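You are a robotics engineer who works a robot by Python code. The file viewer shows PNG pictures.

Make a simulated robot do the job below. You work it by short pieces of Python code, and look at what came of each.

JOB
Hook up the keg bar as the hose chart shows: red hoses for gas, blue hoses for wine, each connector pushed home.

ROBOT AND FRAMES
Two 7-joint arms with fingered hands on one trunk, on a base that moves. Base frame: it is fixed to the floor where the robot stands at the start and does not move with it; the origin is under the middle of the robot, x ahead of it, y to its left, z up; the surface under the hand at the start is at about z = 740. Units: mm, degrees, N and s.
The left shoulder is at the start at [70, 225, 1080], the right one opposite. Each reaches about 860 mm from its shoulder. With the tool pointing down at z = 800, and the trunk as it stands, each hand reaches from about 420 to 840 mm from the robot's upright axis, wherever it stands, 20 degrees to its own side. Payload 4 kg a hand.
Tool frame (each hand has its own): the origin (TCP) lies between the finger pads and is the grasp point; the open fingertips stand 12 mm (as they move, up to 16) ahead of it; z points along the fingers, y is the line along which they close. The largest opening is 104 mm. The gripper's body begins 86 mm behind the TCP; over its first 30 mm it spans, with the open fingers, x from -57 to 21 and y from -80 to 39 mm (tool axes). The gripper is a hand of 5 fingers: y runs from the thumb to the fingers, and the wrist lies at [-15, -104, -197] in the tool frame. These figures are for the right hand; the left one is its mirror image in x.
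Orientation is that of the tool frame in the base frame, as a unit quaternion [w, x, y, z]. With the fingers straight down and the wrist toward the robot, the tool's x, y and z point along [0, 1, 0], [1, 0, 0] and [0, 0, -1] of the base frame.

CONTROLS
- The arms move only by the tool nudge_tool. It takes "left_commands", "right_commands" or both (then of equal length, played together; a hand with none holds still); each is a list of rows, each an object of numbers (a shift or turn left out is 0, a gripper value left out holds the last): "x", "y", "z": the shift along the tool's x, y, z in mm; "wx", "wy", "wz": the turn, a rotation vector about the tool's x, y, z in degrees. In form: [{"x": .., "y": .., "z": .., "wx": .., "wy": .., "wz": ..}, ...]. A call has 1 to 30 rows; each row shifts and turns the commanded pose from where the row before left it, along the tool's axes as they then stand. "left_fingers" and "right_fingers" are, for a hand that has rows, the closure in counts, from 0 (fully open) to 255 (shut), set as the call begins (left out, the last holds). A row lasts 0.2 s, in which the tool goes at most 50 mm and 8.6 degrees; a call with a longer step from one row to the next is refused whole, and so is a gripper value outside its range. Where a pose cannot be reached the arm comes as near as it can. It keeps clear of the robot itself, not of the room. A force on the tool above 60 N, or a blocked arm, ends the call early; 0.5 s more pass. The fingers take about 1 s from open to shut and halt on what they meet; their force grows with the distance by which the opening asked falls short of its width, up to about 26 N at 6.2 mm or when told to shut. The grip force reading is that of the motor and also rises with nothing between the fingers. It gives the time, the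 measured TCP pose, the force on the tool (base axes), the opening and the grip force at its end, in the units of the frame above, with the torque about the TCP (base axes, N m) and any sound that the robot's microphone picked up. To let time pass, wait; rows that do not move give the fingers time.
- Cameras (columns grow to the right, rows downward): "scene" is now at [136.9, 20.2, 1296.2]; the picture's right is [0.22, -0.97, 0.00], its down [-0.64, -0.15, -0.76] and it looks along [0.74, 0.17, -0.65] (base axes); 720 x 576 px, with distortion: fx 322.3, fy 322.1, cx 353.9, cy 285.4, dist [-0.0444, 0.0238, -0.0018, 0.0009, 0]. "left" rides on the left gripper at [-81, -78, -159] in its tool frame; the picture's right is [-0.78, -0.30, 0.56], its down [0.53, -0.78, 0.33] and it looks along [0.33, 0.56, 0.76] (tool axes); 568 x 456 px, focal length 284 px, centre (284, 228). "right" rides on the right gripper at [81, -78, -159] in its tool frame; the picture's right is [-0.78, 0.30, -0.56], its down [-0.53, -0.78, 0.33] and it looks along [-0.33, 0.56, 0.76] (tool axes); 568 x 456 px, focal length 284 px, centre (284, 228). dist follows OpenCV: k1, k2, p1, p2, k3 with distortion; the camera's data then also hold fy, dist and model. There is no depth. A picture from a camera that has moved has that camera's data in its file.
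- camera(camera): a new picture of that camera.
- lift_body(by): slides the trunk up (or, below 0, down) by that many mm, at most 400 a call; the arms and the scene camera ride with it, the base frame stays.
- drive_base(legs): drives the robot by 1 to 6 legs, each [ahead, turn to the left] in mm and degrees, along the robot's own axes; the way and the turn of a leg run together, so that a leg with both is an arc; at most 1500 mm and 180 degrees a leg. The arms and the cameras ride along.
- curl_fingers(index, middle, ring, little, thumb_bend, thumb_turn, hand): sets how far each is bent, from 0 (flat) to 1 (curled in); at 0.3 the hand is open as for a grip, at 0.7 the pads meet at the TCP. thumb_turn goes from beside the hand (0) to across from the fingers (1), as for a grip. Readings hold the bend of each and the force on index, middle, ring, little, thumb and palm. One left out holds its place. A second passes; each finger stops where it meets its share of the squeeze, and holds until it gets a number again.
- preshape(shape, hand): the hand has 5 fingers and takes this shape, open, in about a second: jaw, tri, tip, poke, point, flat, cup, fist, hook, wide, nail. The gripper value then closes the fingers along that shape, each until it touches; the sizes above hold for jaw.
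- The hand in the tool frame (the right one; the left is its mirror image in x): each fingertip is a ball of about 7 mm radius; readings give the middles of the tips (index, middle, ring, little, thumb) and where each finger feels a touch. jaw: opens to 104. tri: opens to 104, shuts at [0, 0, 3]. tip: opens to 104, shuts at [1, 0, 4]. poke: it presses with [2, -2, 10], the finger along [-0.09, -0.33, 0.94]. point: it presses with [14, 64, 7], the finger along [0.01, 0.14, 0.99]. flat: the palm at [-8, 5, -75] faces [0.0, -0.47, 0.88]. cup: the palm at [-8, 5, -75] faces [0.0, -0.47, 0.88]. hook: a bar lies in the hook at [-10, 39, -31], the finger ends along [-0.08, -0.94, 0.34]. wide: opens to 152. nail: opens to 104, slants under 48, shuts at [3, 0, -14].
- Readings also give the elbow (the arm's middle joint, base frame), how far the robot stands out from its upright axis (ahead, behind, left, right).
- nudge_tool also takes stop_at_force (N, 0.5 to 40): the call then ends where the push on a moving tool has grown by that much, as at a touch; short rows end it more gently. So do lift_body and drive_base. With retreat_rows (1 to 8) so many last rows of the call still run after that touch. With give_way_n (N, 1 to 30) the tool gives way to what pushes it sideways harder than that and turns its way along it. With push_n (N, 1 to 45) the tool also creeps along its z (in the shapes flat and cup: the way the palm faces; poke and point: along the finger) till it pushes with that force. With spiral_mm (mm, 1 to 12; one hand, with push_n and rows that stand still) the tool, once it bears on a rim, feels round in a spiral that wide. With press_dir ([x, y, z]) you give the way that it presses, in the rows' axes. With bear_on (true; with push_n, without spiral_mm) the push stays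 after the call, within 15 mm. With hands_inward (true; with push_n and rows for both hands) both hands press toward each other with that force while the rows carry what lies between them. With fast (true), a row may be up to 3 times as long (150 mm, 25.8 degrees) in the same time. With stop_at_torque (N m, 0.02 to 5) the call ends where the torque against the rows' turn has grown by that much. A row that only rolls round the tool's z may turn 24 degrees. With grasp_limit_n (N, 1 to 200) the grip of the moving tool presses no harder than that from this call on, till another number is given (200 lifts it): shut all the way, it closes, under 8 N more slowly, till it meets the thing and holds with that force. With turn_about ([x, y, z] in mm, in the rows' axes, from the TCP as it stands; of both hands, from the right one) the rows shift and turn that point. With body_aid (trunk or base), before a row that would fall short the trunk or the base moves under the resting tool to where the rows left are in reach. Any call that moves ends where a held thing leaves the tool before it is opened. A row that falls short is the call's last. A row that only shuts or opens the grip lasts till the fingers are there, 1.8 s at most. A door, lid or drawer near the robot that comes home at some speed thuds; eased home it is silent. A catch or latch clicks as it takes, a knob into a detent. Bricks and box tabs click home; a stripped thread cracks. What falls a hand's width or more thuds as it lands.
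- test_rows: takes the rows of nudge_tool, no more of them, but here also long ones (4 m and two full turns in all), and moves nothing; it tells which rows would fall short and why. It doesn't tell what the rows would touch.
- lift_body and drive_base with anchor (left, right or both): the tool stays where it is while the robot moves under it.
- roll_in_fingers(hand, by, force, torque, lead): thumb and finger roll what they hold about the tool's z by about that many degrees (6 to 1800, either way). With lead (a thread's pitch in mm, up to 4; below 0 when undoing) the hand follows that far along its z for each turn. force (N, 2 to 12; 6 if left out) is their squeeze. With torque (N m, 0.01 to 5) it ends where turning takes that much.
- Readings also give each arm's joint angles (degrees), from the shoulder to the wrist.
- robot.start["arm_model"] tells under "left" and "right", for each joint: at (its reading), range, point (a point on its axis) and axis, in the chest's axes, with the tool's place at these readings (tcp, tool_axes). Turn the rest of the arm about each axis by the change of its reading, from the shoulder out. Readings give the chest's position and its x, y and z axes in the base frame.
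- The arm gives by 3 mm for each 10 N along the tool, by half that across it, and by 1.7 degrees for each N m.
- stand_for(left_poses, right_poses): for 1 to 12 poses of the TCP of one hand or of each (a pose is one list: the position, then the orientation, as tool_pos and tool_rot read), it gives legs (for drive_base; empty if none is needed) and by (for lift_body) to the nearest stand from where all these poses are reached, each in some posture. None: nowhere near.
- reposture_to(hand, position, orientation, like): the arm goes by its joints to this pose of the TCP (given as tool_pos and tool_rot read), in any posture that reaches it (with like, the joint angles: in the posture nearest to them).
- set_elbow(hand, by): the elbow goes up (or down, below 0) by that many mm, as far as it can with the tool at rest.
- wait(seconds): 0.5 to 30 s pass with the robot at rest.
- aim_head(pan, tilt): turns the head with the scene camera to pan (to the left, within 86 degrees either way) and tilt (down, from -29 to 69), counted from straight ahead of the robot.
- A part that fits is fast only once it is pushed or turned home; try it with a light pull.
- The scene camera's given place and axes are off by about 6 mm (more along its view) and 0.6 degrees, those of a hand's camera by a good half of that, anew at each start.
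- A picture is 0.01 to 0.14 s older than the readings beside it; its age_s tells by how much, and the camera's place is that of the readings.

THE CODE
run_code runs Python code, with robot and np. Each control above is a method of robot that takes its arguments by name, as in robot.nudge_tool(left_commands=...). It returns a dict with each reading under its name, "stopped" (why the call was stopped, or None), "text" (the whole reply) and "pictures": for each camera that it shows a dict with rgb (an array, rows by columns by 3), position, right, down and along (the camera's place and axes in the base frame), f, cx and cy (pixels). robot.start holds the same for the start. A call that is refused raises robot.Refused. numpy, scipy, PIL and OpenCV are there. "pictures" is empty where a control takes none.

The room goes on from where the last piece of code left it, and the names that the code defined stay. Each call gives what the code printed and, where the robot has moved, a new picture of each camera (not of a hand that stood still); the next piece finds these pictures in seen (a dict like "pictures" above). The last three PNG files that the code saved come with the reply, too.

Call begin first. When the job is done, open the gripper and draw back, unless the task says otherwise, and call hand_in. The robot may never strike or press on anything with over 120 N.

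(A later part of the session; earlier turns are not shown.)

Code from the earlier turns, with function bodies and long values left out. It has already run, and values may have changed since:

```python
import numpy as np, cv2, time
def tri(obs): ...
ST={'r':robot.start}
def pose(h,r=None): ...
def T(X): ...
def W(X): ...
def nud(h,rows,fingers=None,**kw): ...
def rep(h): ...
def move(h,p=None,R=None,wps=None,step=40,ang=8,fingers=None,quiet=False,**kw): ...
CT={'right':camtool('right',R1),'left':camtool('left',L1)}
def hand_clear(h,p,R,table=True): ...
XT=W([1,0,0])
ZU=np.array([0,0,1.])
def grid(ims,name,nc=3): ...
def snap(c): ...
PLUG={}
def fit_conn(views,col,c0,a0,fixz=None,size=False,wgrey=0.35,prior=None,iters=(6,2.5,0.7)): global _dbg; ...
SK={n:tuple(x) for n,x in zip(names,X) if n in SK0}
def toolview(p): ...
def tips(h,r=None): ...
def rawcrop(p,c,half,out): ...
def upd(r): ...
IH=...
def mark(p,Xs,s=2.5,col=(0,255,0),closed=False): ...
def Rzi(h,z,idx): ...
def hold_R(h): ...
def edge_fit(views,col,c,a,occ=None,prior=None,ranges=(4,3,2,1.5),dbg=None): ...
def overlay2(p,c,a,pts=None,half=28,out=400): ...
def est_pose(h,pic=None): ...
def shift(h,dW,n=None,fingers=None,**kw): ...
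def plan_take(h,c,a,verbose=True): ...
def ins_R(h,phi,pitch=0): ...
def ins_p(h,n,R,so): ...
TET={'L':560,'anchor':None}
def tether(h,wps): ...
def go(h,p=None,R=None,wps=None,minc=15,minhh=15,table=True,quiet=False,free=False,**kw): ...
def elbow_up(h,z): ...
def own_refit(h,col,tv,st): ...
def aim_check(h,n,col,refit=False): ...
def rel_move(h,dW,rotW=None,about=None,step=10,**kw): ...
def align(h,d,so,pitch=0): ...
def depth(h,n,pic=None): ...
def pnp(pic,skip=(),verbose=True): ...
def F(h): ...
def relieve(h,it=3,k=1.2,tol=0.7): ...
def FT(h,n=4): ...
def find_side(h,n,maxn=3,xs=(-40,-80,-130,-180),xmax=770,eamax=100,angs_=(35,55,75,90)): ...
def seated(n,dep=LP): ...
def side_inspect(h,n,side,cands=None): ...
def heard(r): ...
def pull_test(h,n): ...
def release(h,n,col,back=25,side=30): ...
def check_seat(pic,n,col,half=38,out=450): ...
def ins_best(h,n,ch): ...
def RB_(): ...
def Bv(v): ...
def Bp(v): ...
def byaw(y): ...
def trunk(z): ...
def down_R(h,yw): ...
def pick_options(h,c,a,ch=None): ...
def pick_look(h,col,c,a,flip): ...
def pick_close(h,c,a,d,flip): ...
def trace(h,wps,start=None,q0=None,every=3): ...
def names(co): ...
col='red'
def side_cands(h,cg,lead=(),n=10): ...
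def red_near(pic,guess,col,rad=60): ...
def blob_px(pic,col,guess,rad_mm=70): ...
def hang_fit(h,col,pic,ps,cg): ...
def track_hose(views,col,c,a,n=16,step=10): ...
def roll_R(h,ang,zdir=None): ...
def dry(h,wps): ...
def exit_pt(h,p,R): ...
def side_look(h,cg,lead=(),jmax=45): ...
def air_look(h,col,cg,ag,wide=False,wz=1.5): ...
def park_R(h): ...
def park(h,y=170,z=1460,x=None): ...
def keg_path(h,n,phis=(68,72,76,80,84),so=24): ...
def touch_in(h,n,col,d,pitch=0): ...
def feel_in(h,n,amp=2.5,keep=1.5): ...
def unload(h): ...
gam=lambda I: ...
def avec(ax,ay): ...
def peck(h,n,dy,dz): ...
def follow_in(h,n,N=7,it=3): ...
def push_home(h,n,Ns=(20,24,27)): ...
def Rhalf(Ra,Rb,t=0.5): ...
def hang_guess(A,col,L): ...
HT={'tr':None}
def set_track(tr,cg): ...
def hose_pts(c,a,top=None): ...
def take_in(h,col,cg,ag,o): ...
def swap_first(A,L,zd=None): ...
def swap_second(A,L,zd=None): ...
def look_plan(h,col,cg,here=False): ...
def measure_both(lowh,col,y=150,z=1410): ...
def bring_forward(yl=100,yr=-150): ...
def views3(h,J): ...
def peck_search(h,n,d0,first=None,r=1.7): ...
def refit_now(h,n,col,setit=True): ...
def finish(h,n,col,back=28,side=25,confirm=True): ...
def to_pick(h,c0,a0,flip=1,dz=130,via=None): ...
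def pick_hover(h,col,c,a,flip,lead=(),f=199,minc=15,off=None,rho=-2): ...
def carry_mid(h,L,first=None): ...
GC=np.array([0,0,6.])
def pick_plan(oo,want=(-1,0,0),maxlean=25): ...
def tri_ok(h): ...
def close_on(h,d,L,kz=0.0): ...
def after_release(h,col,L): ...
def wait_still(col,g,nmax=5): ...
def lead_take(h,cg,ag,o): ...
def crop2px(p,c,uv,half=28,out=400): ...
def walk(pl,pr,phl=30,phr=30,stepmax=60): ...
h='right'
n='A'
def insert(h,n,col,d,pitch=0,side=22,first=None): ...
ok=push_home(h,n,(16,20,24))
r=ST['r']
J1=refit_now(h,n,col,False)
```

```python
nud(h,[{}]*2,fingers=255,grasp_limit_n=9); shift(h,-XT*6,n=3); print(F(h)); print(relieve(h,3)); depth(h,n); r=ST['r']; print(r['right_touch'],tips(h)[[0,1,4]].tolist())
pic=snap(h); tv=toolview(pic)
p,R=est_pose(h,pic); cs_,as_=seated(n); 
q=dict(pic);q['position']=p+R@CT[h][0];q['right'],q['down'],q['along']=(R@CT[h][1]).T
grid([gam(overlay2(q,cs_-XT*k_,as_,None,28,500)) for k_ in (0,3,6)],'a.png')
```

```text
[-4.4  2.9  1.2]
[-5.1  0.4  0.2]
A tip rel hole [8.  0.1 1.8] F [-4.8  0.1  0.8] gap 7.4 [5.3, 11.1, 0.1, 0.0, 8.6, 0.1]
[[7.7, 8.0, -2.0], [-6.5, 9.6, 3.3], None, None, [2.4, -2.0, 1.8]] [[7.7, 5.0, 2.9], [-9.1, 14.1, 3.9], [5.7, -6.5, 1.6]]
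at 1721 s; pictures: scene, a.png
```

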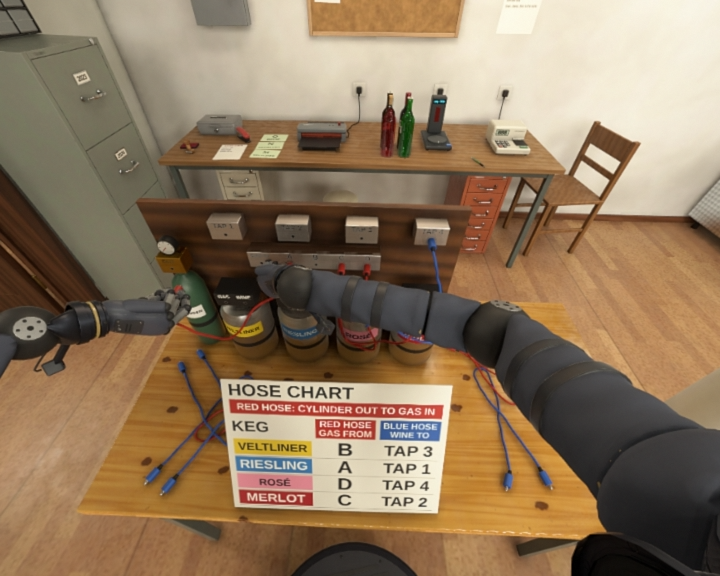

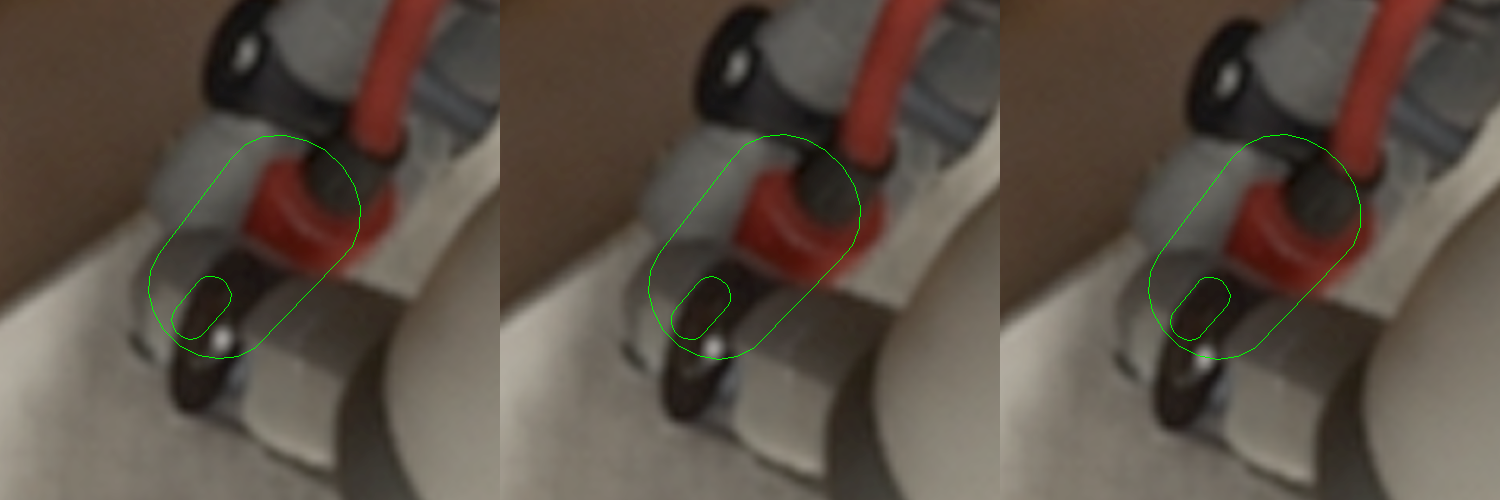

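```python
go('left',W([660,370,1160]),ins_R('left',30),step=25,quiet=True)
r=shift(h,-XT*28,n=10,stop_at_force=7); print(F(h)); r=ST['r']; print(r['right_touch'],tips(h)[[0,1,4]].tolist(),r['right_finger forces'])
p,R=pose(h); c=p+R@GC
grid([gam(rawcrop(toolview(snap(h)),GC,35,560)),gam(rawcrop(snap('left'),c,60,560)),gam(rawcrop(snap('scene'),c,60,560))],'a.png')
```

```text
[-0.1  0.  -0.3]
[[5.7, 6.8, -0.6], [-7.4, 11.4, 4.8], None, None, [1.0, -2.4, 1.9]] [[7.8, 4.8, 2.1], [-8.8, 15.1, 5.2], [4.6, -7.3, 2.1]] [3.2, 8.7, 0.1, 0.0, 7.5, 0.0]
at 1726 s; pictures: scene, right, left, a.png
```

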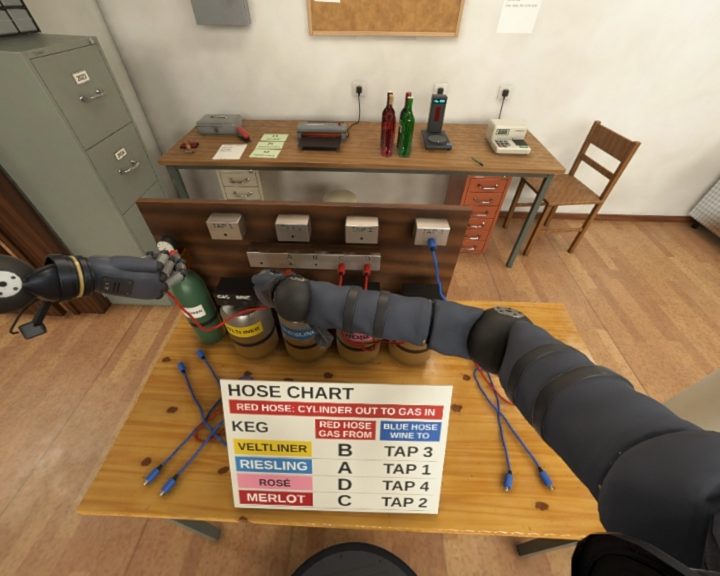

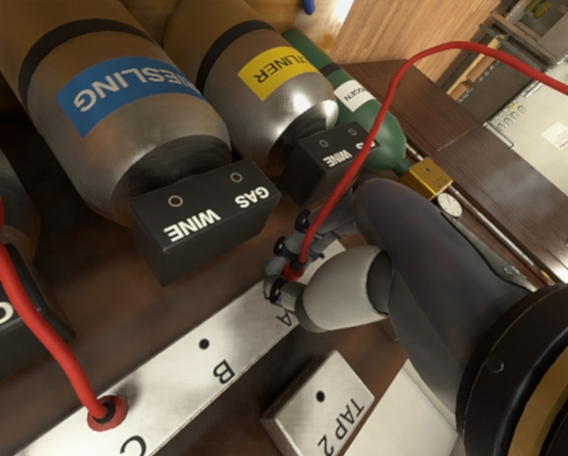

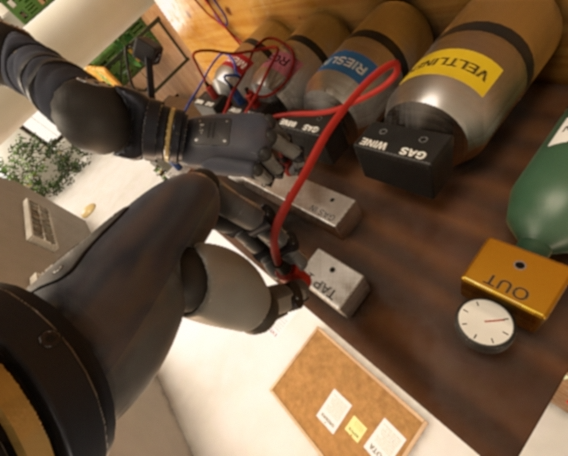

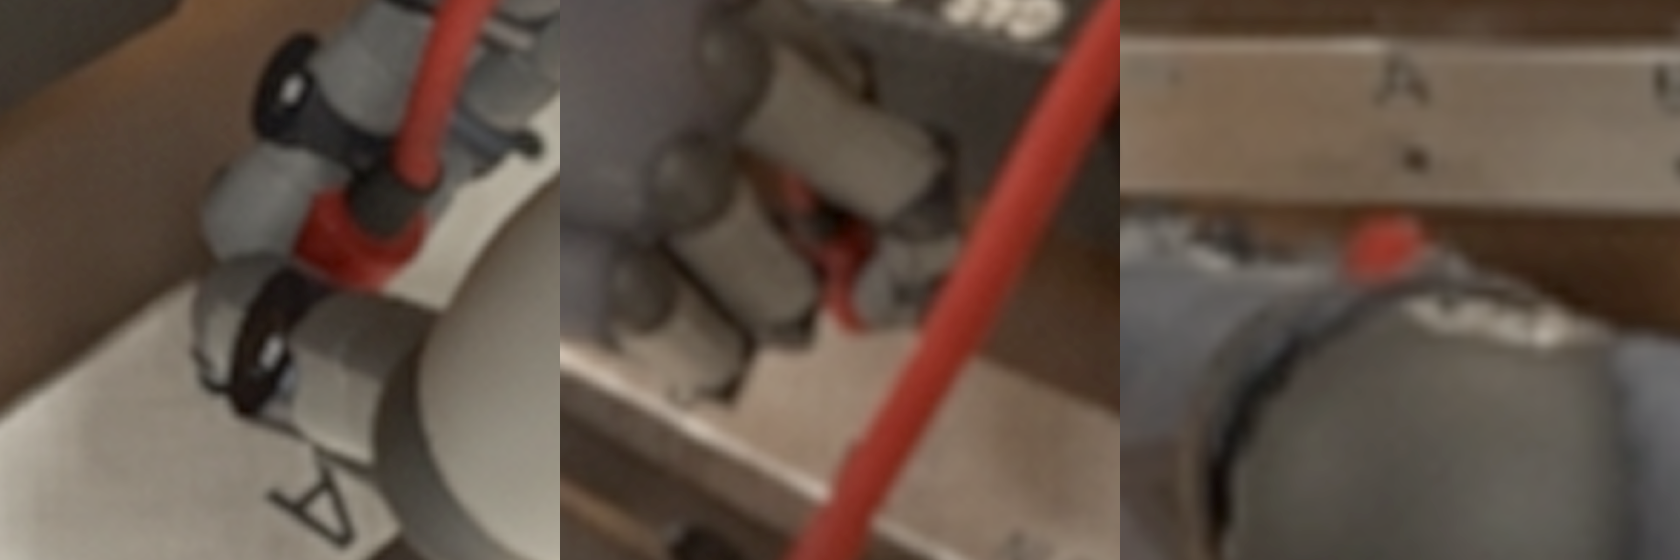

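```python
p,R=pose(h); go(h,wps=[(p-XT*40+ZU*30,R),(W([690,150,1160]),R)],minc=8,quiet=True,step=20)
walk([660,100,1292],[670,-150,1292],stepmax=90); trunk(1420)
Rtk=Rzi('right',W([-.36,0,-1]),W([-1,0,.36]))
go('right',W([560,-150,1330]),Rhalf(pose('right')[1],Rtk,0.6),step=25,ang=7,quiet=True)
go('left',wps=[(W([560,90,1440]),park_R('left')),(W([490,60,1460]),hold_R('left'))],step=25,ang=7,quiet=True)
go('right',W([510,-100,1270]),Rtk,step=25,ang=7,quiet=True)
go('left',W([490,20,1550]),hold_R('left'),step=25,ang=7)
TET['L']=480; go('right',W([470,40,1200]),Rtk,step=15,ang=7,stop_at_force=3)
move('left',W([490,10,1605]),step=8,stop_at_force=1.5); upd(robot.aim_head(pan=-8,tilt=55))
```

```text
left T [ 490.2   17.3 1550.5] F [ 0.3 -0.4 -0.4] gap 4.6 ff [4.0, 6.2, 0.1, 0.0, 6.1, 0.0] q [71, 21, -35, 106, 135, -63, -122] elbT [ 390.1  407.  1332.2]
right T [ 470.3   40.8 1199.8] F [-0.   0.3 -0.2] gap 6.7 ff [2.2, 7.9, 0.0, 0.1, 7.5, 0.1] q [62, 42, -64, 118, 97, -70, -3] elbT [ 486.3 -355.1 1306.8]
left T [ 490.8   11.4 1602.9] F [0.7 0.6 0. ] gap 4.6 ff [4.1, 6.2, 0.1, 0.0, 6.3, 0.1] q [79, 18, -35, 100, 136, -64, -118] elbT [ 408.4  394.6 1374. ]
at 1759 s; pictures: scene, right, left
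```

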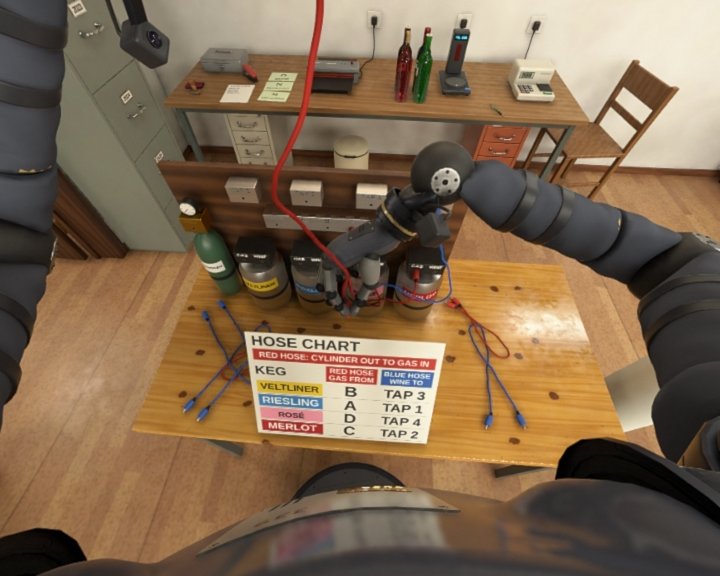

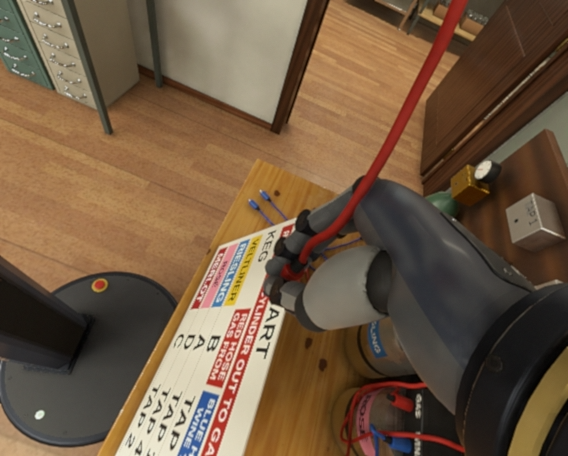

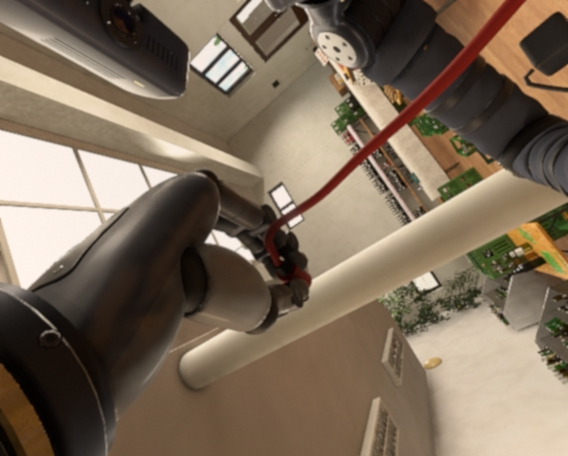

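```python
upd(robot.wait(seconds=0.5)); rep('left'); rep('right'); print(ST['r']['t'],TET,PLUG,GC)
h='right'; col='red'
if ST['r']['right_finger_gap']<15:
    nud(h,[{}]*6,fingers=165); TET['L']=0
    p,R=pose(h); go(h,p-R[:,0]*60,R,step=10,free=True)
ps=snap('scene'); g=W([460,40,1180]); print([(np.round(x_[0]).tolist(),int(x_[1])) for x_ in blob_px(ps,col,g,75)])
```

```text
left T [ 490.9   11.3 1602.7] F [ 0.7 -0.4  0. ] gap 4.6 ff [4.1, 6.2, 0.0, 0.0, 6.3, 0.1] q [78, 18, -35, 100, 136, -64, -118] elbT [ 408.4  394.6 1374. ]
right T [ 470.1   40.7 1200. ] F [-0.2  0.6  0.3] gap 6.7 ff [2.2, 8.0, 0.0, 0.0, 7.4, 0.0] q [62, 42, -64, 118, 97, -70, -3] elbT [ 484.6 -362.5 1309.3]
1759.8 {'L': 480, 'anchor': None} {'T4': 'blue', 'Row': 'blue', 'D': 'red', 'Rog': 'red', 'Meg': 'red', 'C': 'red'} [0. 0. 6.]
right T [ 526.1   40.5 1180.3] F [0.6 0.2 0.5] gap 37.6 ff [0.0, 0.1, 0.1, 0.0, 0.0, 0.0] q [62, 40, -64, 105, 99, -72, -14] elbT [ 491.8 -343.9 1303.4]
[([351.0, 323.0], 296), ([355.0, 293.0], 131), ([379.0, 294.0], 302), ([358.0, 274.0], 229), ([308.0, 357.0], 141)]
at 1764 s; pictures: scene, right
```

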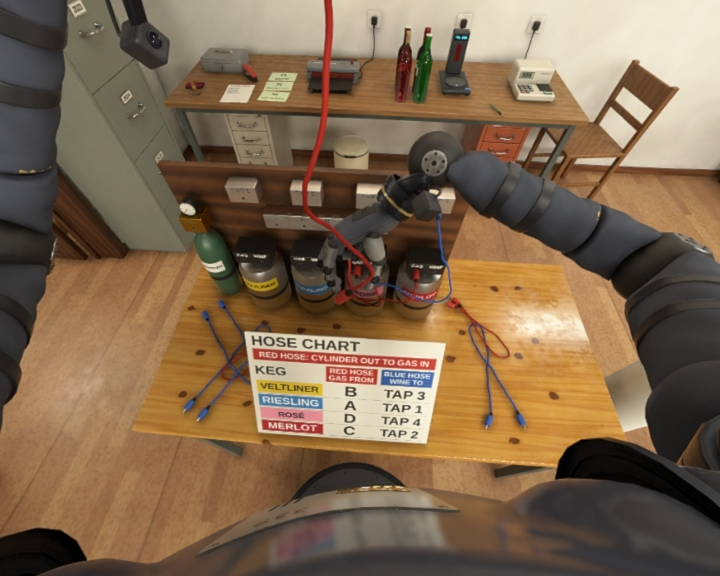

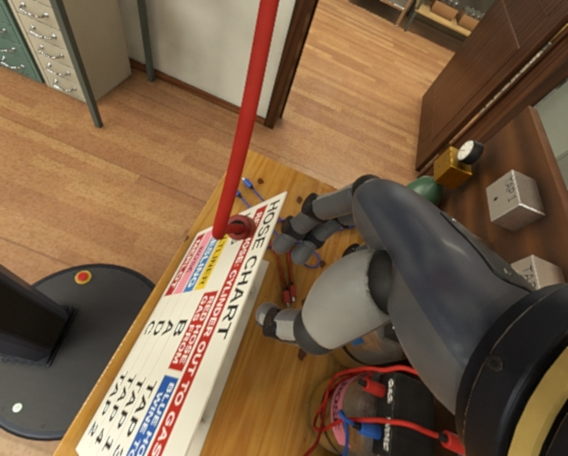

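```python
p,R=pose(h); go(h,p+W([40,-130,30]),R,step=20,free=True,quiet=True)
upd(robot.wait(seconds=6)); g=W([470,45,1190]); wait_still(col,g)
pic=side_look(h,g); ps=snap('scene'); rep(h)
grid([rawcrop(pic,g,90,600),rawcrop(ps,g,90,600)],'a.png')
```

```text
swing px 1.1
swing px 0.1
right T [ 527.1   10.3 1117.1] F [-0.3  0.6 -0.1] gap 37.6 ff [0.0, 0.0, 0.1, 0.0, 0.0, 0.0] q [35, 34, -51, 71, 144, -82, -51] elbT [ 420.  -333.8 1195.6]
at 1785 s; pictures: scene, right, a.png
```

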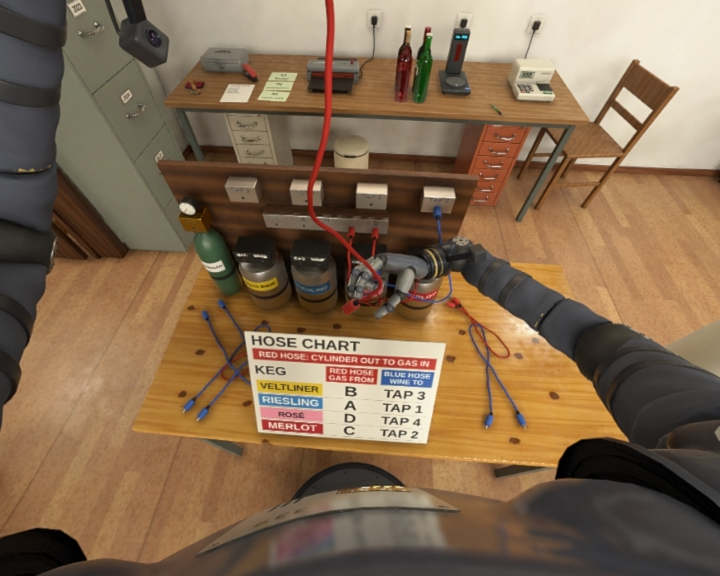

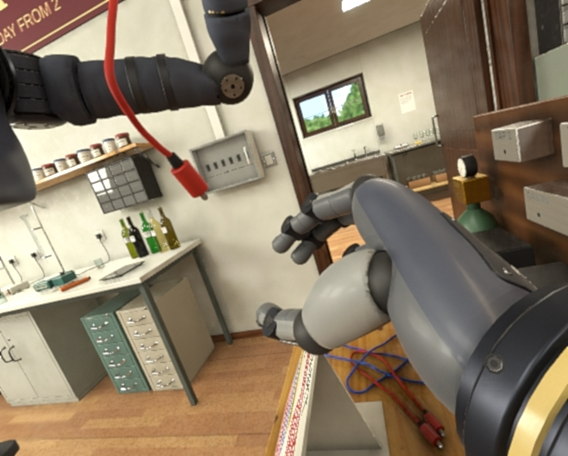

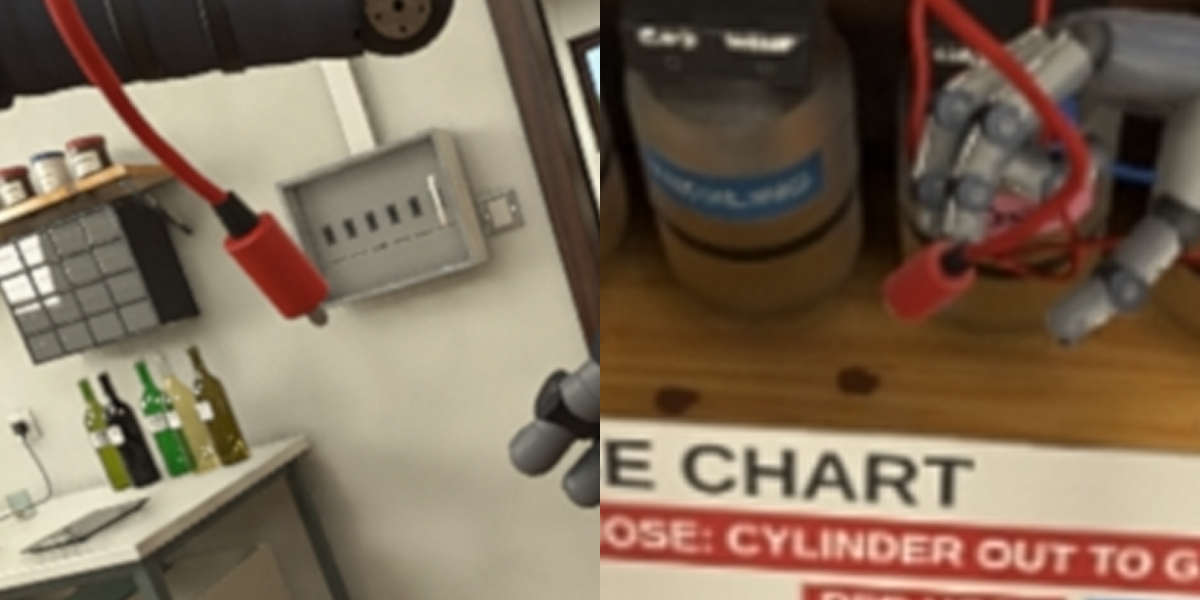

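```python
cg,e_=tri([(pic,189,180),(ps,350,308)]); print(T(cg),e_)
a_=W([0.15,0.55,-0.82]); c1,a1,e=fit_conn([pic,ps],col,cg,a_/np.linalg.norm(a_),iters=(4,1.5)); dbg={}
cg,ag,inf=edge_fit([pic,ps],col,c1,a1,dbg=dbg,ranges=(2.5,2,1.5)); print(T(cg),np.round(T(ag),2).tolist(),inf)
tr=track_hose([pic,ps],col,cg,ag,n=20); print(np.round(T(tr-cg)).astype(int).tolist()[::2])
grid([overlay2(v,cg,ag,dbg.get(i)) for i,v in enumerate([pic,ps])]+[mark(pic,[tr],0.9)],'a.png')
```

```text
[ 469.5   37.5 1199.1] [1. 1.]
[ 471.7   36.9 1200.1] [-0.01, 0.59, -0.81] {'n': [34, 27], 'rms': 0.19, 'sd': [0.3, 0.3, 0.1, 1.6, 2.2]}
[[0, -13, 18], [-2, -26, 32], [-2, -38, 49], [-1, -40, 69], [-1, -33, 87], [-2, -21, 103], [-3, -9, 119], [-10, 5, 130]]
at 1785 s; pictures: a.png
```

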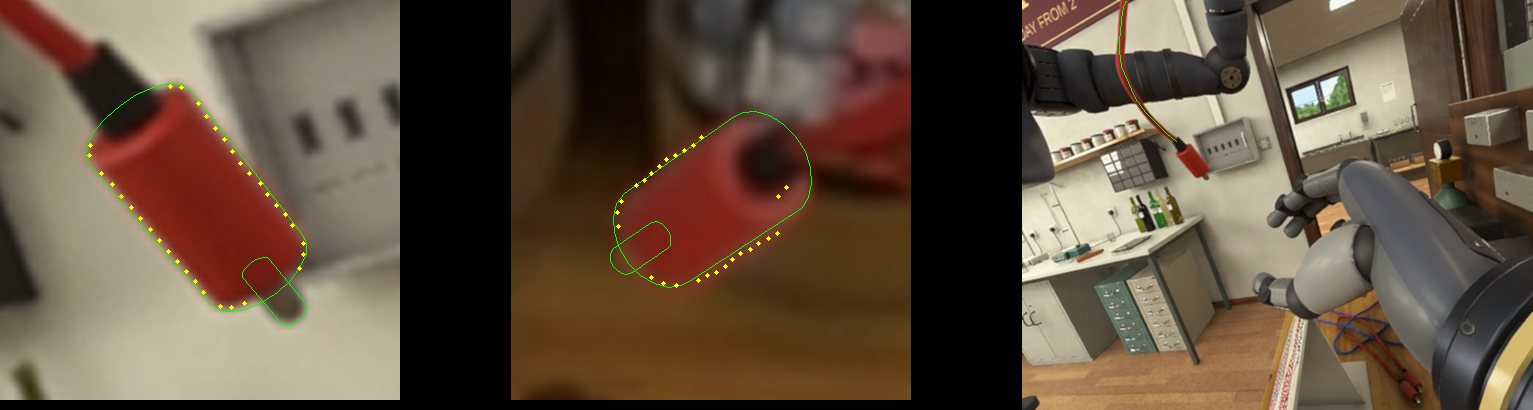

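```python
def set_track_raw(tr,cg):
    D=tr-cg; P_=[D[0]]
    for a_,b_ in zip(D[:-1],D[1:]): P_+= [(a_+b_)/2,b_]
    dl=(D[-1]-D[-3]); dl/=np.linalg.norm(dl)
    for k in range(1,36):
        w=min(1,k/12); d_=dl*(1-w)+ZU*w; P_.append(P_[-1]+5*d_/np.linalg.norm(d_))
    HT['tr']=np.array(P_)
GC=np.array([0,0,7.]); set_track_raw(tr[:-1],cg); oo=plan_take(h,cg,ag,False)
for o in oo[:12]: print('lean',o[2],'idx',np.round(T(o[4]),1).tolist(),'hose clear %.0f vis %.0f'%(o[5],o[6]),np.round(o[7]).astype(int).tolist(),'hand',int(hand_clear(h,cg-o[3]@GC,o[3])[0]))
```

```text
lean 25 idx [-1.0, -0.2, -0.2] hose clear 3 vis 10 [27, 29, -25, 108, 109, -85, -46] hand 184
lean 25 idx [-1.0, -0.0, -0.0] hose clear 3 vis 12 [18, 26, -16, 113, 103, -81, -35] hand 184
lean 25 idx [-1.0, 0.2, 0.2] hose clear 3 vis 16 [11, 28, -13, 119, 100, -72, -25] hand 185
lean 25 idx [-0.9, 0.4, 0.3] hose clear 2 vis 20 [3, 29, -10, 125, 93, -62, -12] hand 186
lean 25 idx [-0.7, 0.6, 0.4] hose clear 2 vis 23 [0, 42, -18, 131, 86, -41, 6] hand 188
lean 35 idx [-0.9, -0.4, -0.3] hose clear 3 vis 8 [49, 34, -51, 97, 125, -86, -59] hand 182
lean 30 idx [1.0, -0.2, -0.2] hose clear 0 vis -26 [100, 18, -99, 131, 87, -94, -117] hand 186
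at 1785 s; pictures: none, as the robot has not moved
```

```python
o=oo[2]; lead_take(h,cg,ag,o); c2,a2,d=take_in(h,col,cg,ag,o)
```

```text
lead clear 70
approach clear 45
conn [ 472.3   35.4 1201.3] in tool [14.6 -1.8  6.6] ax -27.7 ay 0.9 {'n': [37, 33], 'rms': 0.17, 'sd': [0.1, 0.2, 0.2, 0.3, 0.7]} gap 37.6
[-14.7  -2.8   7.1]
conn [ 471.8   35.9 1201. ] in tool [-0.8  0.9  7.8] ax -28.6 ay 0.1 {'n': [37, 31], 'rms': 0.14, 'sd': [0.0, 0.2, 0.2, 0.3, 0.6]} gap 37.6
[-1.1  1.2  0.5] z side view 1200.1
at 1792 s; pictures: scene, right, a.png
```

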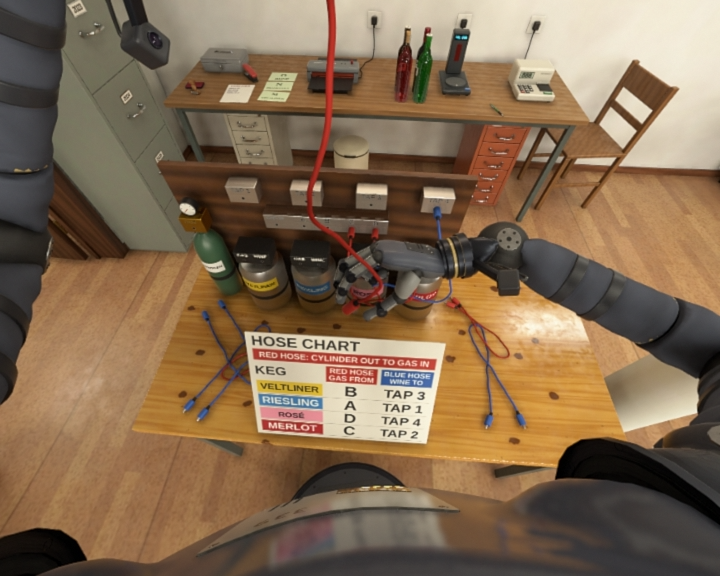

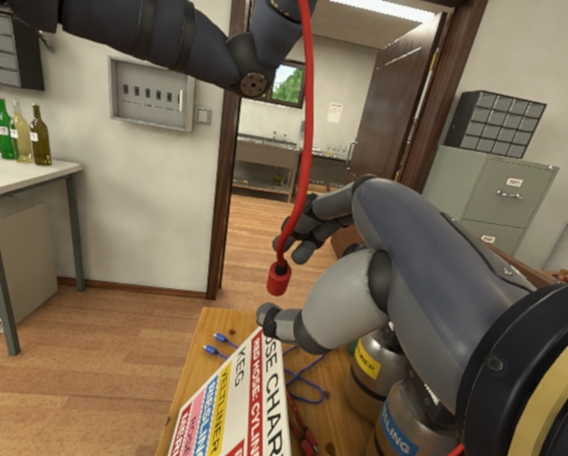

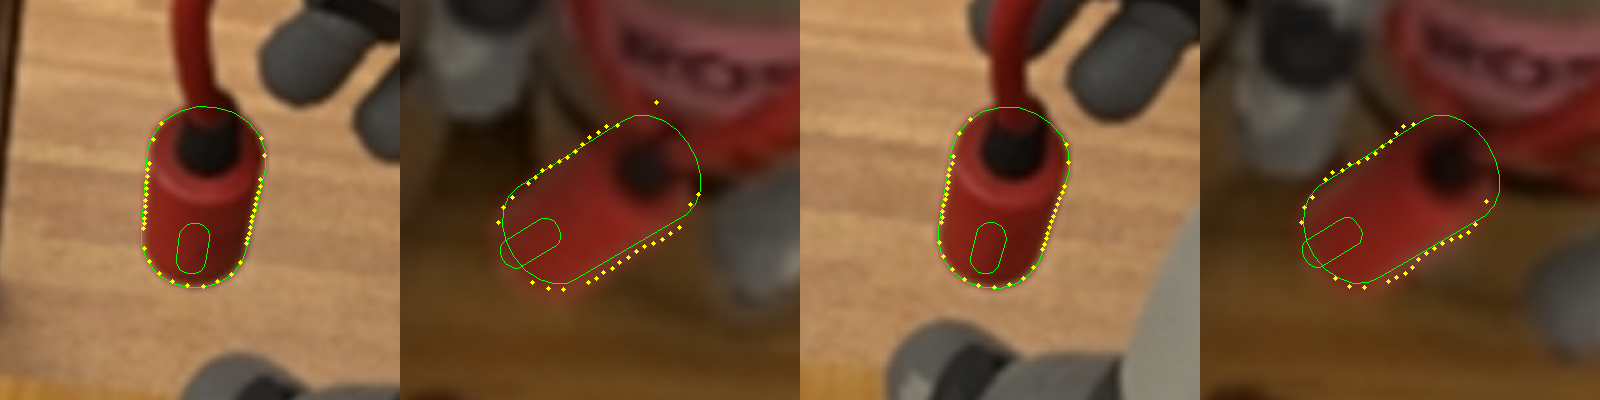

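```python
IHold=dict(IH)
if close_on(h,d,430,kz=0.5): measure_both('right',col)
```

```text
closed gap 7.7 [3.9, 3.8, 0.0, 0.1, 7.3, 0.1] [[8.7, 12.9, 4.8], [-9.3, 9.9, 4.2], [0.1, -10.8, 3.2]]
tri ok True
right t 1815.4 [0.3 0.5 8.2] ax -15.7 ay -7.4 {'n': [12, 12, 14], 'rms': 0.24, 'sd': [0.1, 0.1, 0.1, 0.8, 0.6]} gap 7.0 [3.9, 4.4, 0.0, 0.0, 6.8, 0.1] [[8.1, 14.2, 4.3], [-9.3, 9.9, 4.2], [0.1, -10.8, 3.2]]
left t 1832.0 [-2.   1.9 10. ] ax 4.1 ay -5.3 {'n': [19, 13], 'rms': 0.19, 'sd': [0.2, 0.1, 0.1, 0.8, 1.2]} gap 3.9 [4.6, 7.2, 0.0, 0.1, 7.3, 0.0] [[-8.9, 8.8, 4.7], [7.3, 10.5, 3.4], [-0.9, -10.7, 2.8]]
at 1833 s; pictures: scene, right, left, a.png
```

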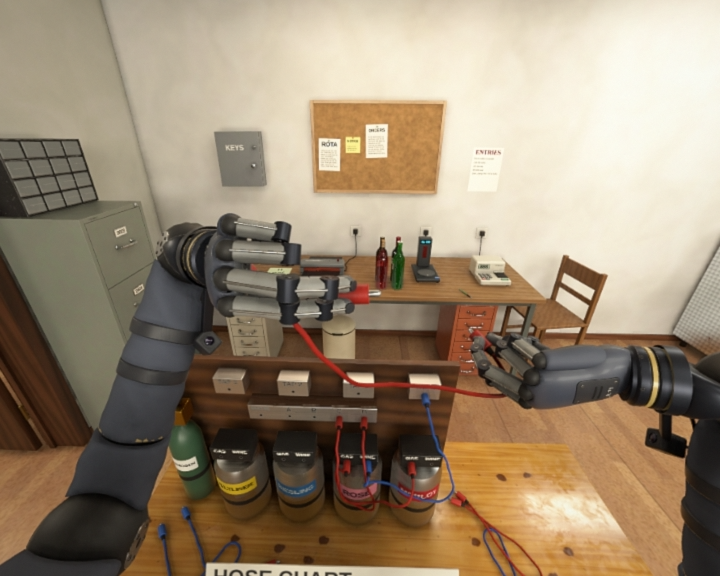

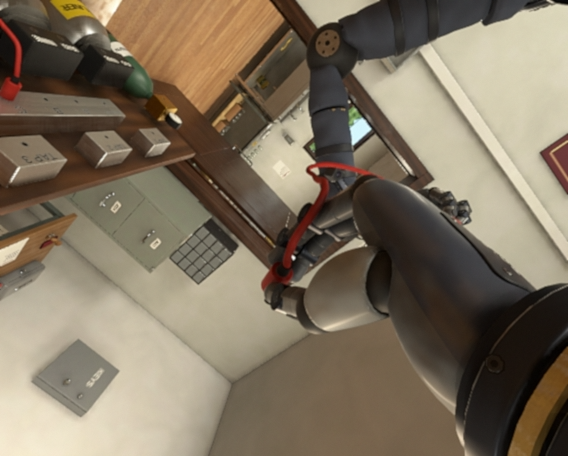

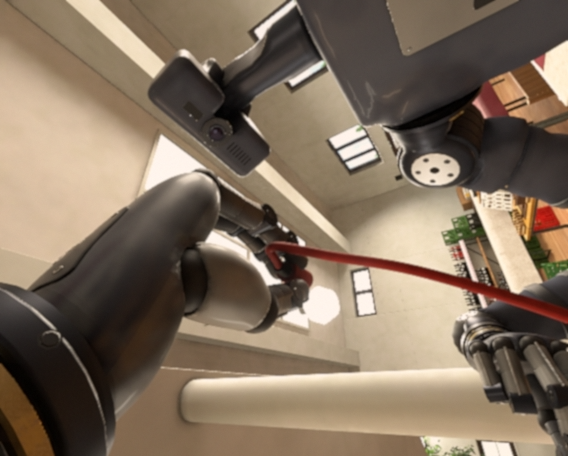

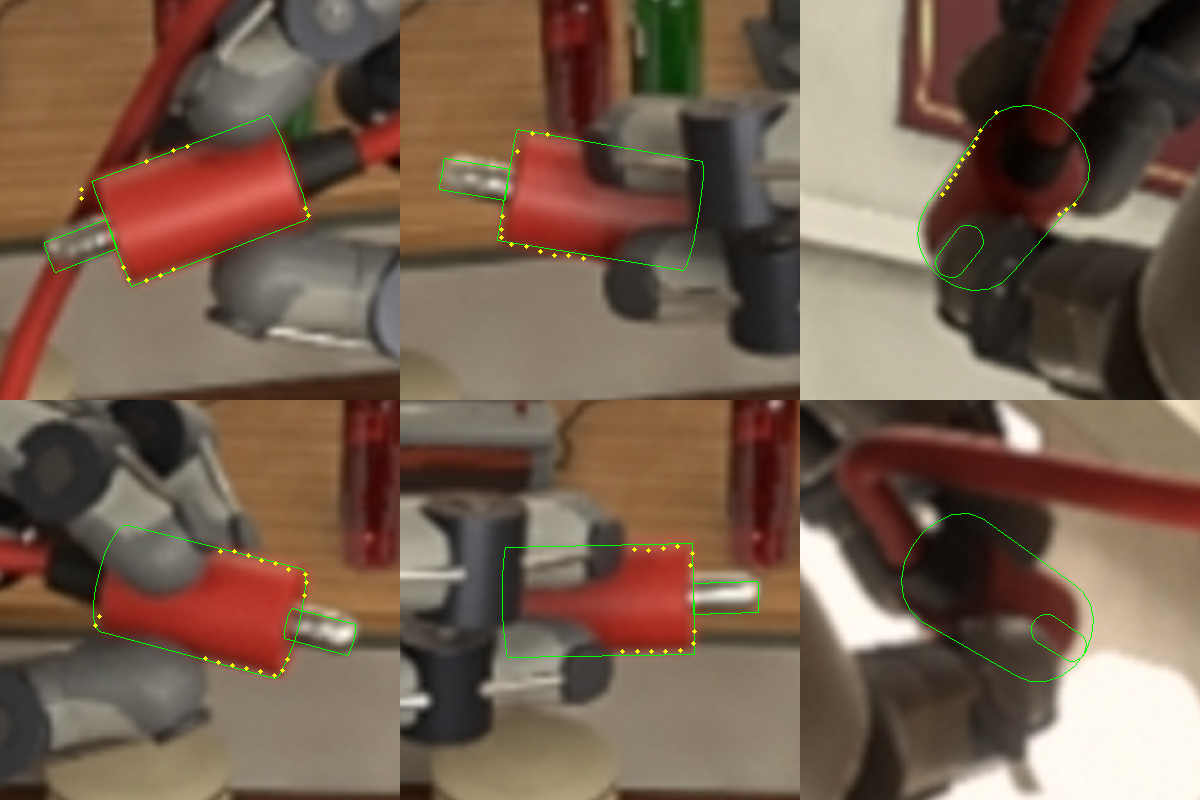

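```python
bring_forward(); walk([660,370,1130],[690,150,1130],stepmax=85)
go('left',W([650,385,1075]),ins_R('left',30),step=25,quiet=True)
h='right'; n='A'; R=ins_R(h,32); elbow_up(h,1190)
go(h,wps=[(ins_p(h,n,R,60)+ZU*40,R),(ins_p(h,n,R,26),R)],minc=10,step=15)
d,J=aim_check(h,n,col); views3(h,J)
```

```text
SHORT by 4.2 mm 0.2 deg
left T [ 658.9  100.7 1379. ] F [ 0.5 -1.5 -0.3] gap 3.4 ff [3.4, 5.7, 0.0, 0.0, 7.1, 0.0] q [70, 31, -58, 119, 49, -58, -76] elbT [ 358.6  446.5 1330.6]
right T [ 670.8 -150.9 1379.3] F [0.3 0.4 0.4] gap 6.5 ff [4.3, 4.2, 0.1, 0.0, 6.3, 0.0] q [47, 64, -21, 132, 65, -73, -73] elbT [ 398.4 -466.8 1329.6]
left T [ 659.9  100.6 1291.6] F [-0.1  0.4 -0.6] gap 3.4 ff [3.4, 5.8, 0.1, 0.0, 7.1, 0.1] q [71, 32, -59, 119, 49, -58, -76] elbT [ 356.9  448.9 1246.4]
right T [ 671.3 -151.  1290.6] F [-0.1  0.  -0.2] gap 6.5 ff [4.4, 4.2, 0.0, 0.1, 6.3, 0.0] q [46, 65, -21, 132, 65, -72, -74] elbT [ 398.3 -468.7 1244.6]
right T [ 690.3  149.9 1129.9] F [-0.5 -0.1 -0.4] gap 6.5 ff [4.5, 4.1, 0.0, 0.1, 6.2, 0.1] q [63, 19, -73, 106, 18, -70, -44] elbT [ 512.9 -232.1 1190.5]
right T [ 741.8  181.4 1037.2] F [-0.3 -0.8 -1.1] gap 6.5 ff [4.5, 4.1, 0.0, 0.1, 6.2, 0.0] q [59, 12, -77, 84, 12, -55, -46] elbT [ 501.3 -195.1 1162.6]
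own refit dc [0.9 0.2 0.2] ax -15.2 ay -6.2 (was ax -15.7 ay -7.4) {'n': [22], 'rms': 0.12, 'sd': [0.2, 0.2, 0.4, 0.9, 0.4]}
hole score 0.97 seen offset (right,up) -0.9 0.4 | tip->hole T [26.1  0.5  1.7] | axis yaw 0.2 pitch up -0.1
at 1863 s; pictures: scene, right, left, a.png
```

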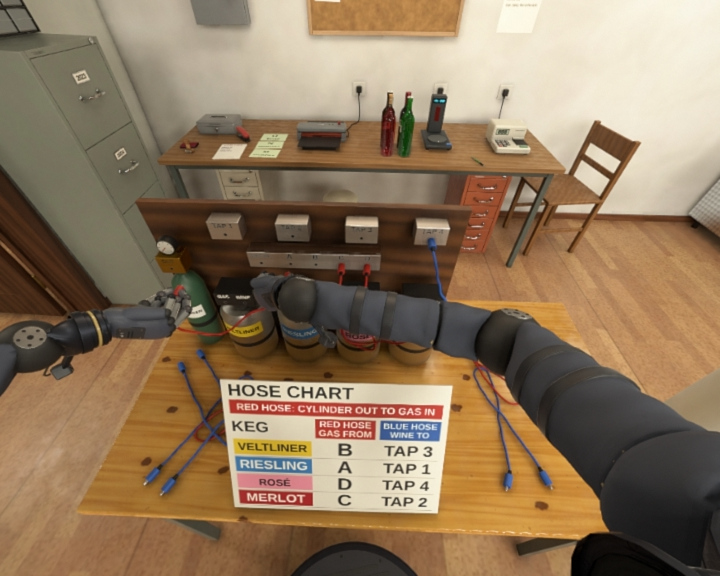

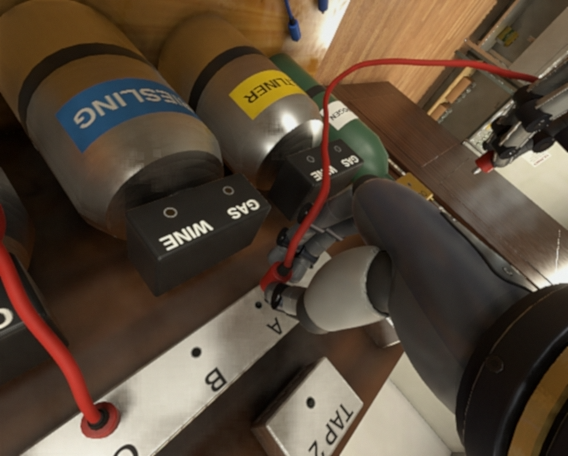

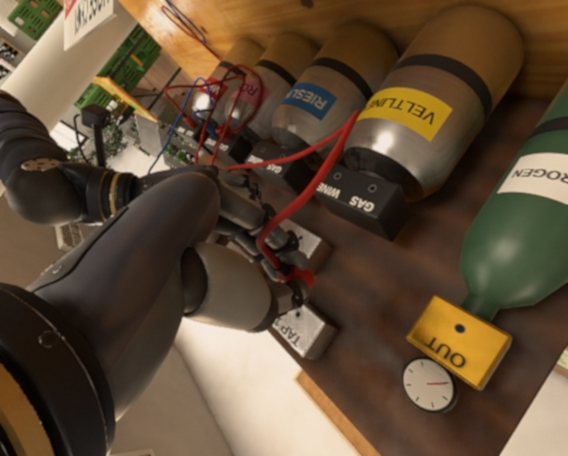

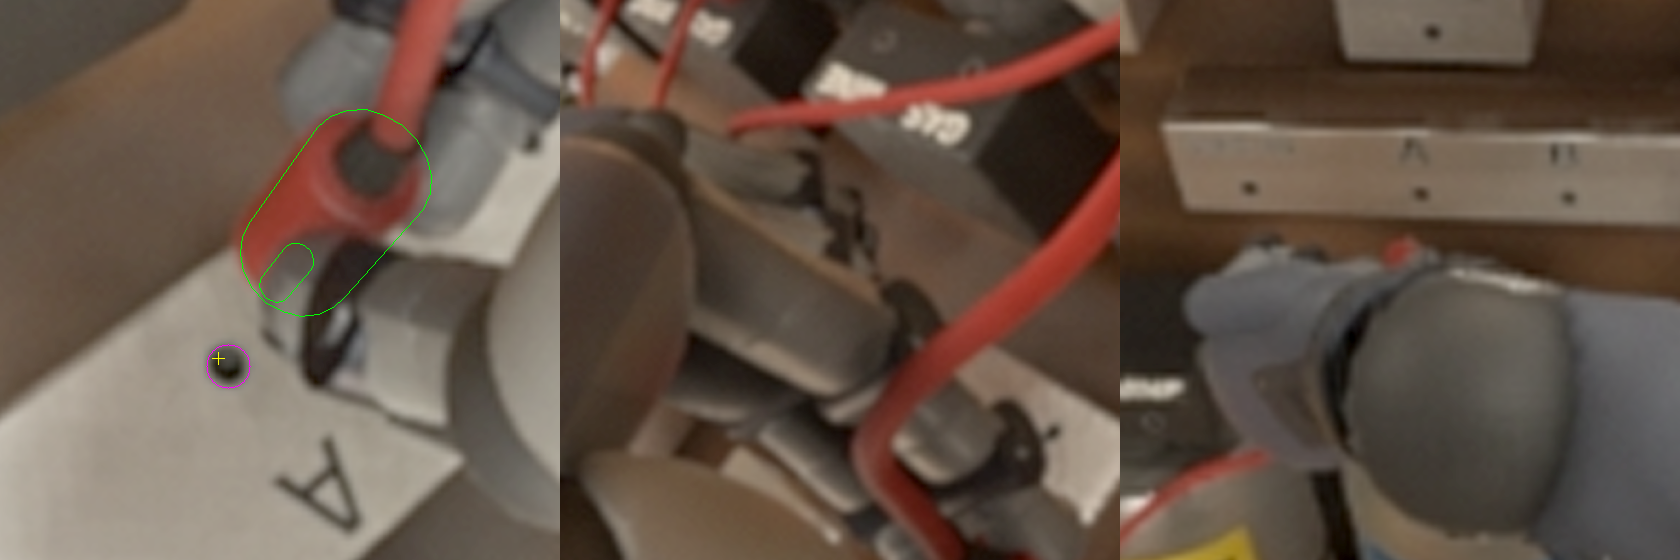

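```python
nud(h,[{}]*3,fingers=255,grasp_limit_n=12); d,J0=aim_check(h,n,col,refit=True)
dd,J=touch_in(h,n,col,d,0)
if dd[0]>1.2: dd=follow_in(h,n,N=6)
grid([J0,J,refit_now(h,n,col,False)],'a.png'); print(tips(h)[[0,1,4]].tolist())
```

```text
own refit dc [1.5 0.9 0. ] ax -13.7 ay -6.7 (was ax -15.7 ay -7.4) {'n': [21], 'rms': 0.13, 'sd': [0.2, 0.3, 0.4, 0.7, 0.5]}
hole score 0.97 seen offset (right,up) -1.1 0.4 | tip->hole T [26.7  1.   4. ] | axis yaw -0.4 pitch up -2.1
own refit dc [ 0.   0.1 -0. ] ax -13.7 ay -6.6 (was ax -13.7 ay -6.7) {'n': [21], 'rms': 0.07, 'sd': [0.2, 0.2, 0.3, 0.6, 0.4]}
hole score 0.88 seen offset (right,up) -0.6 1.1 | tip->hole T [11.8 -0.2  0.5] | axis yaw 0.0 pitch up -0.1
STOPPED: stopped in row 7 (right hand): the force on the tool changed by as much as was asked; the commanded pose now l
stopped stopped in row 7 (right hand): the force on the tool changed by as much as was asked; the commanded pose now lies on the row's line, as far along as the tool got
A tip rel hole [0.7 0.7 0.8] F [-4.6  0.3  0.2] gap 7.1 [8.0, 5.8, 0.0, 0.0, 11.6, 0.0]
refit [1.9 2.  8.1] ax -13.1 ay -5.8 {'n': [21], 'rms': 0.05, 'sd': [0.3, 0.3, 0.6, 1.0, 0.5]} | axis yaw,pitch [ 0.6 -0.6] tip [1.2 1.8 0.6]
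[[10.0, 14.4, 4.0], [-10.1, 7.5, 3.2], [0.5, -8.1, 2.5]]
at 1870 s; pictures: scene, right, a.png
```

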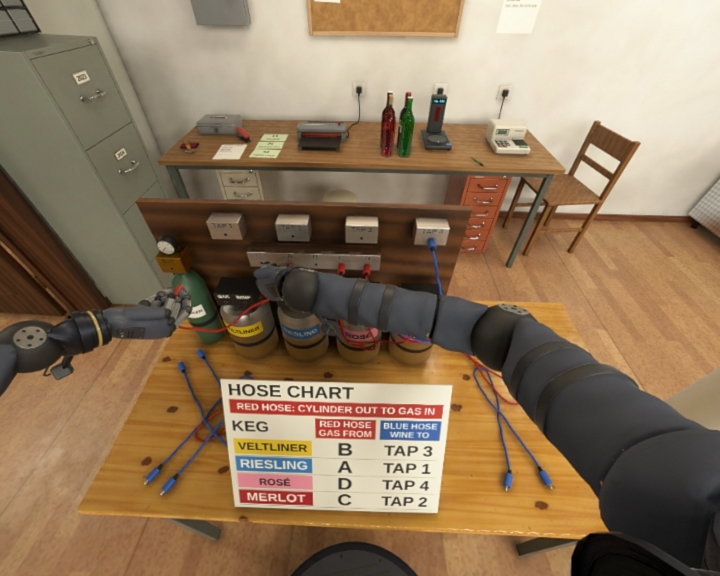

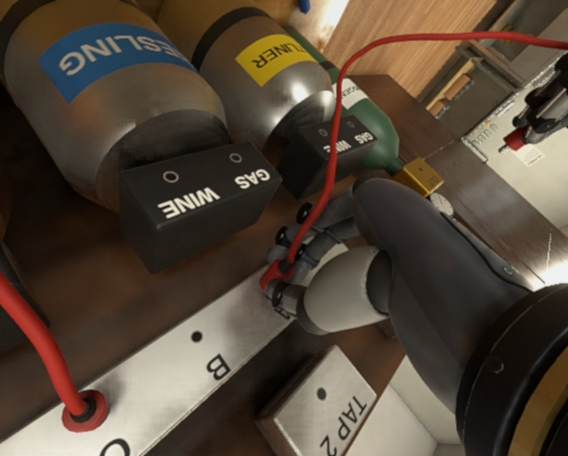

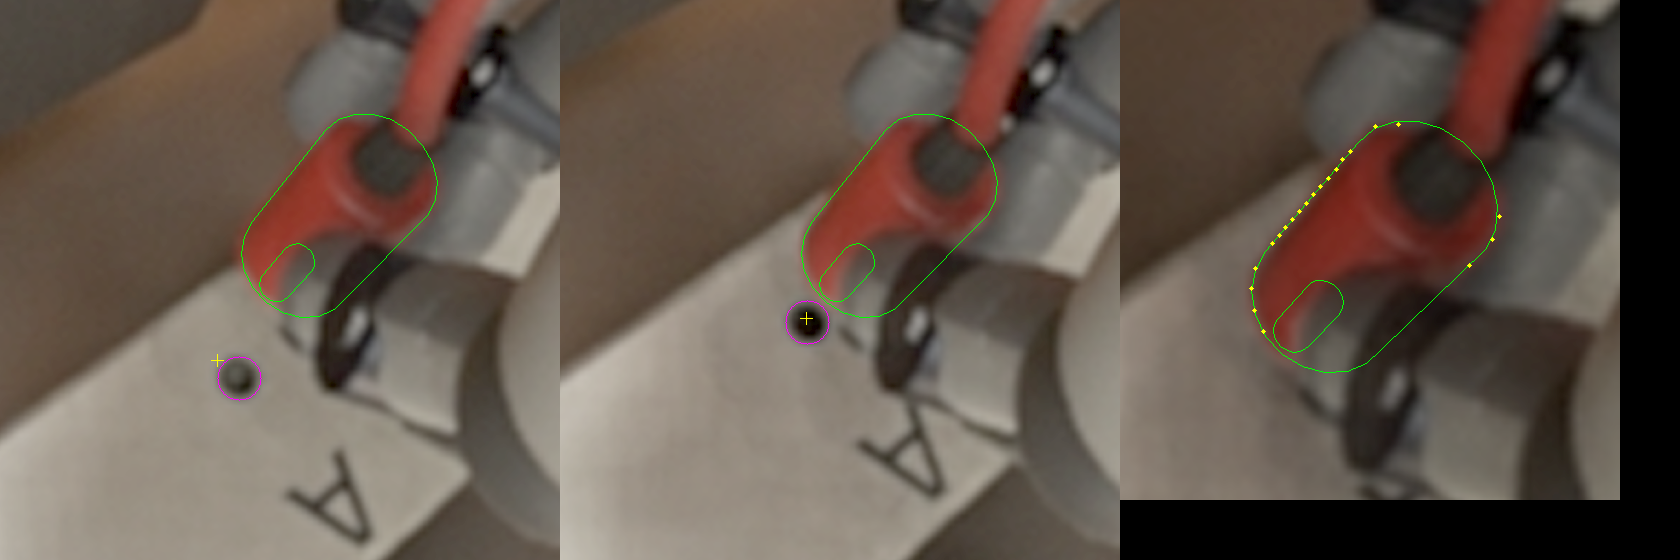

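```python
nud(h,[{}]*2,fingers=255,grasp_limit_n=9)
dd=peck(h,n,-1.4,0.4); J=refit_now(h,n,col); print(tips(h)[[0,1,4]].tolist()); grid([J],'a.png')
```

```text
STOPPED: stopped in row 4 (right hand): the force on the tool changed by as much as was asked; the commanded pose now l
A tip rel hole [0.9 0.9 2.6] F [-3.8  1.9  1.3] gap 5.4 [6.8, 8.1, 0.0, 0.0, 8.4, 0.0]
refit [3.  2.  8.4] ax -14.1 ay -5.1 {'n': [22], 'rms': 0.05, 'sd': [0.3, 0.3, 0.6, 1.0, 0.5]} | axis yaw,pitch [ 1.8 -0.2] tip [1.8 1.2 1.6]
[[10.3, 15.2, 4.9], [-8.5, 7.0, 3.2], [2.6, -9.6, 3.6]]
at 1876 s; pictures: scene, a.png
```

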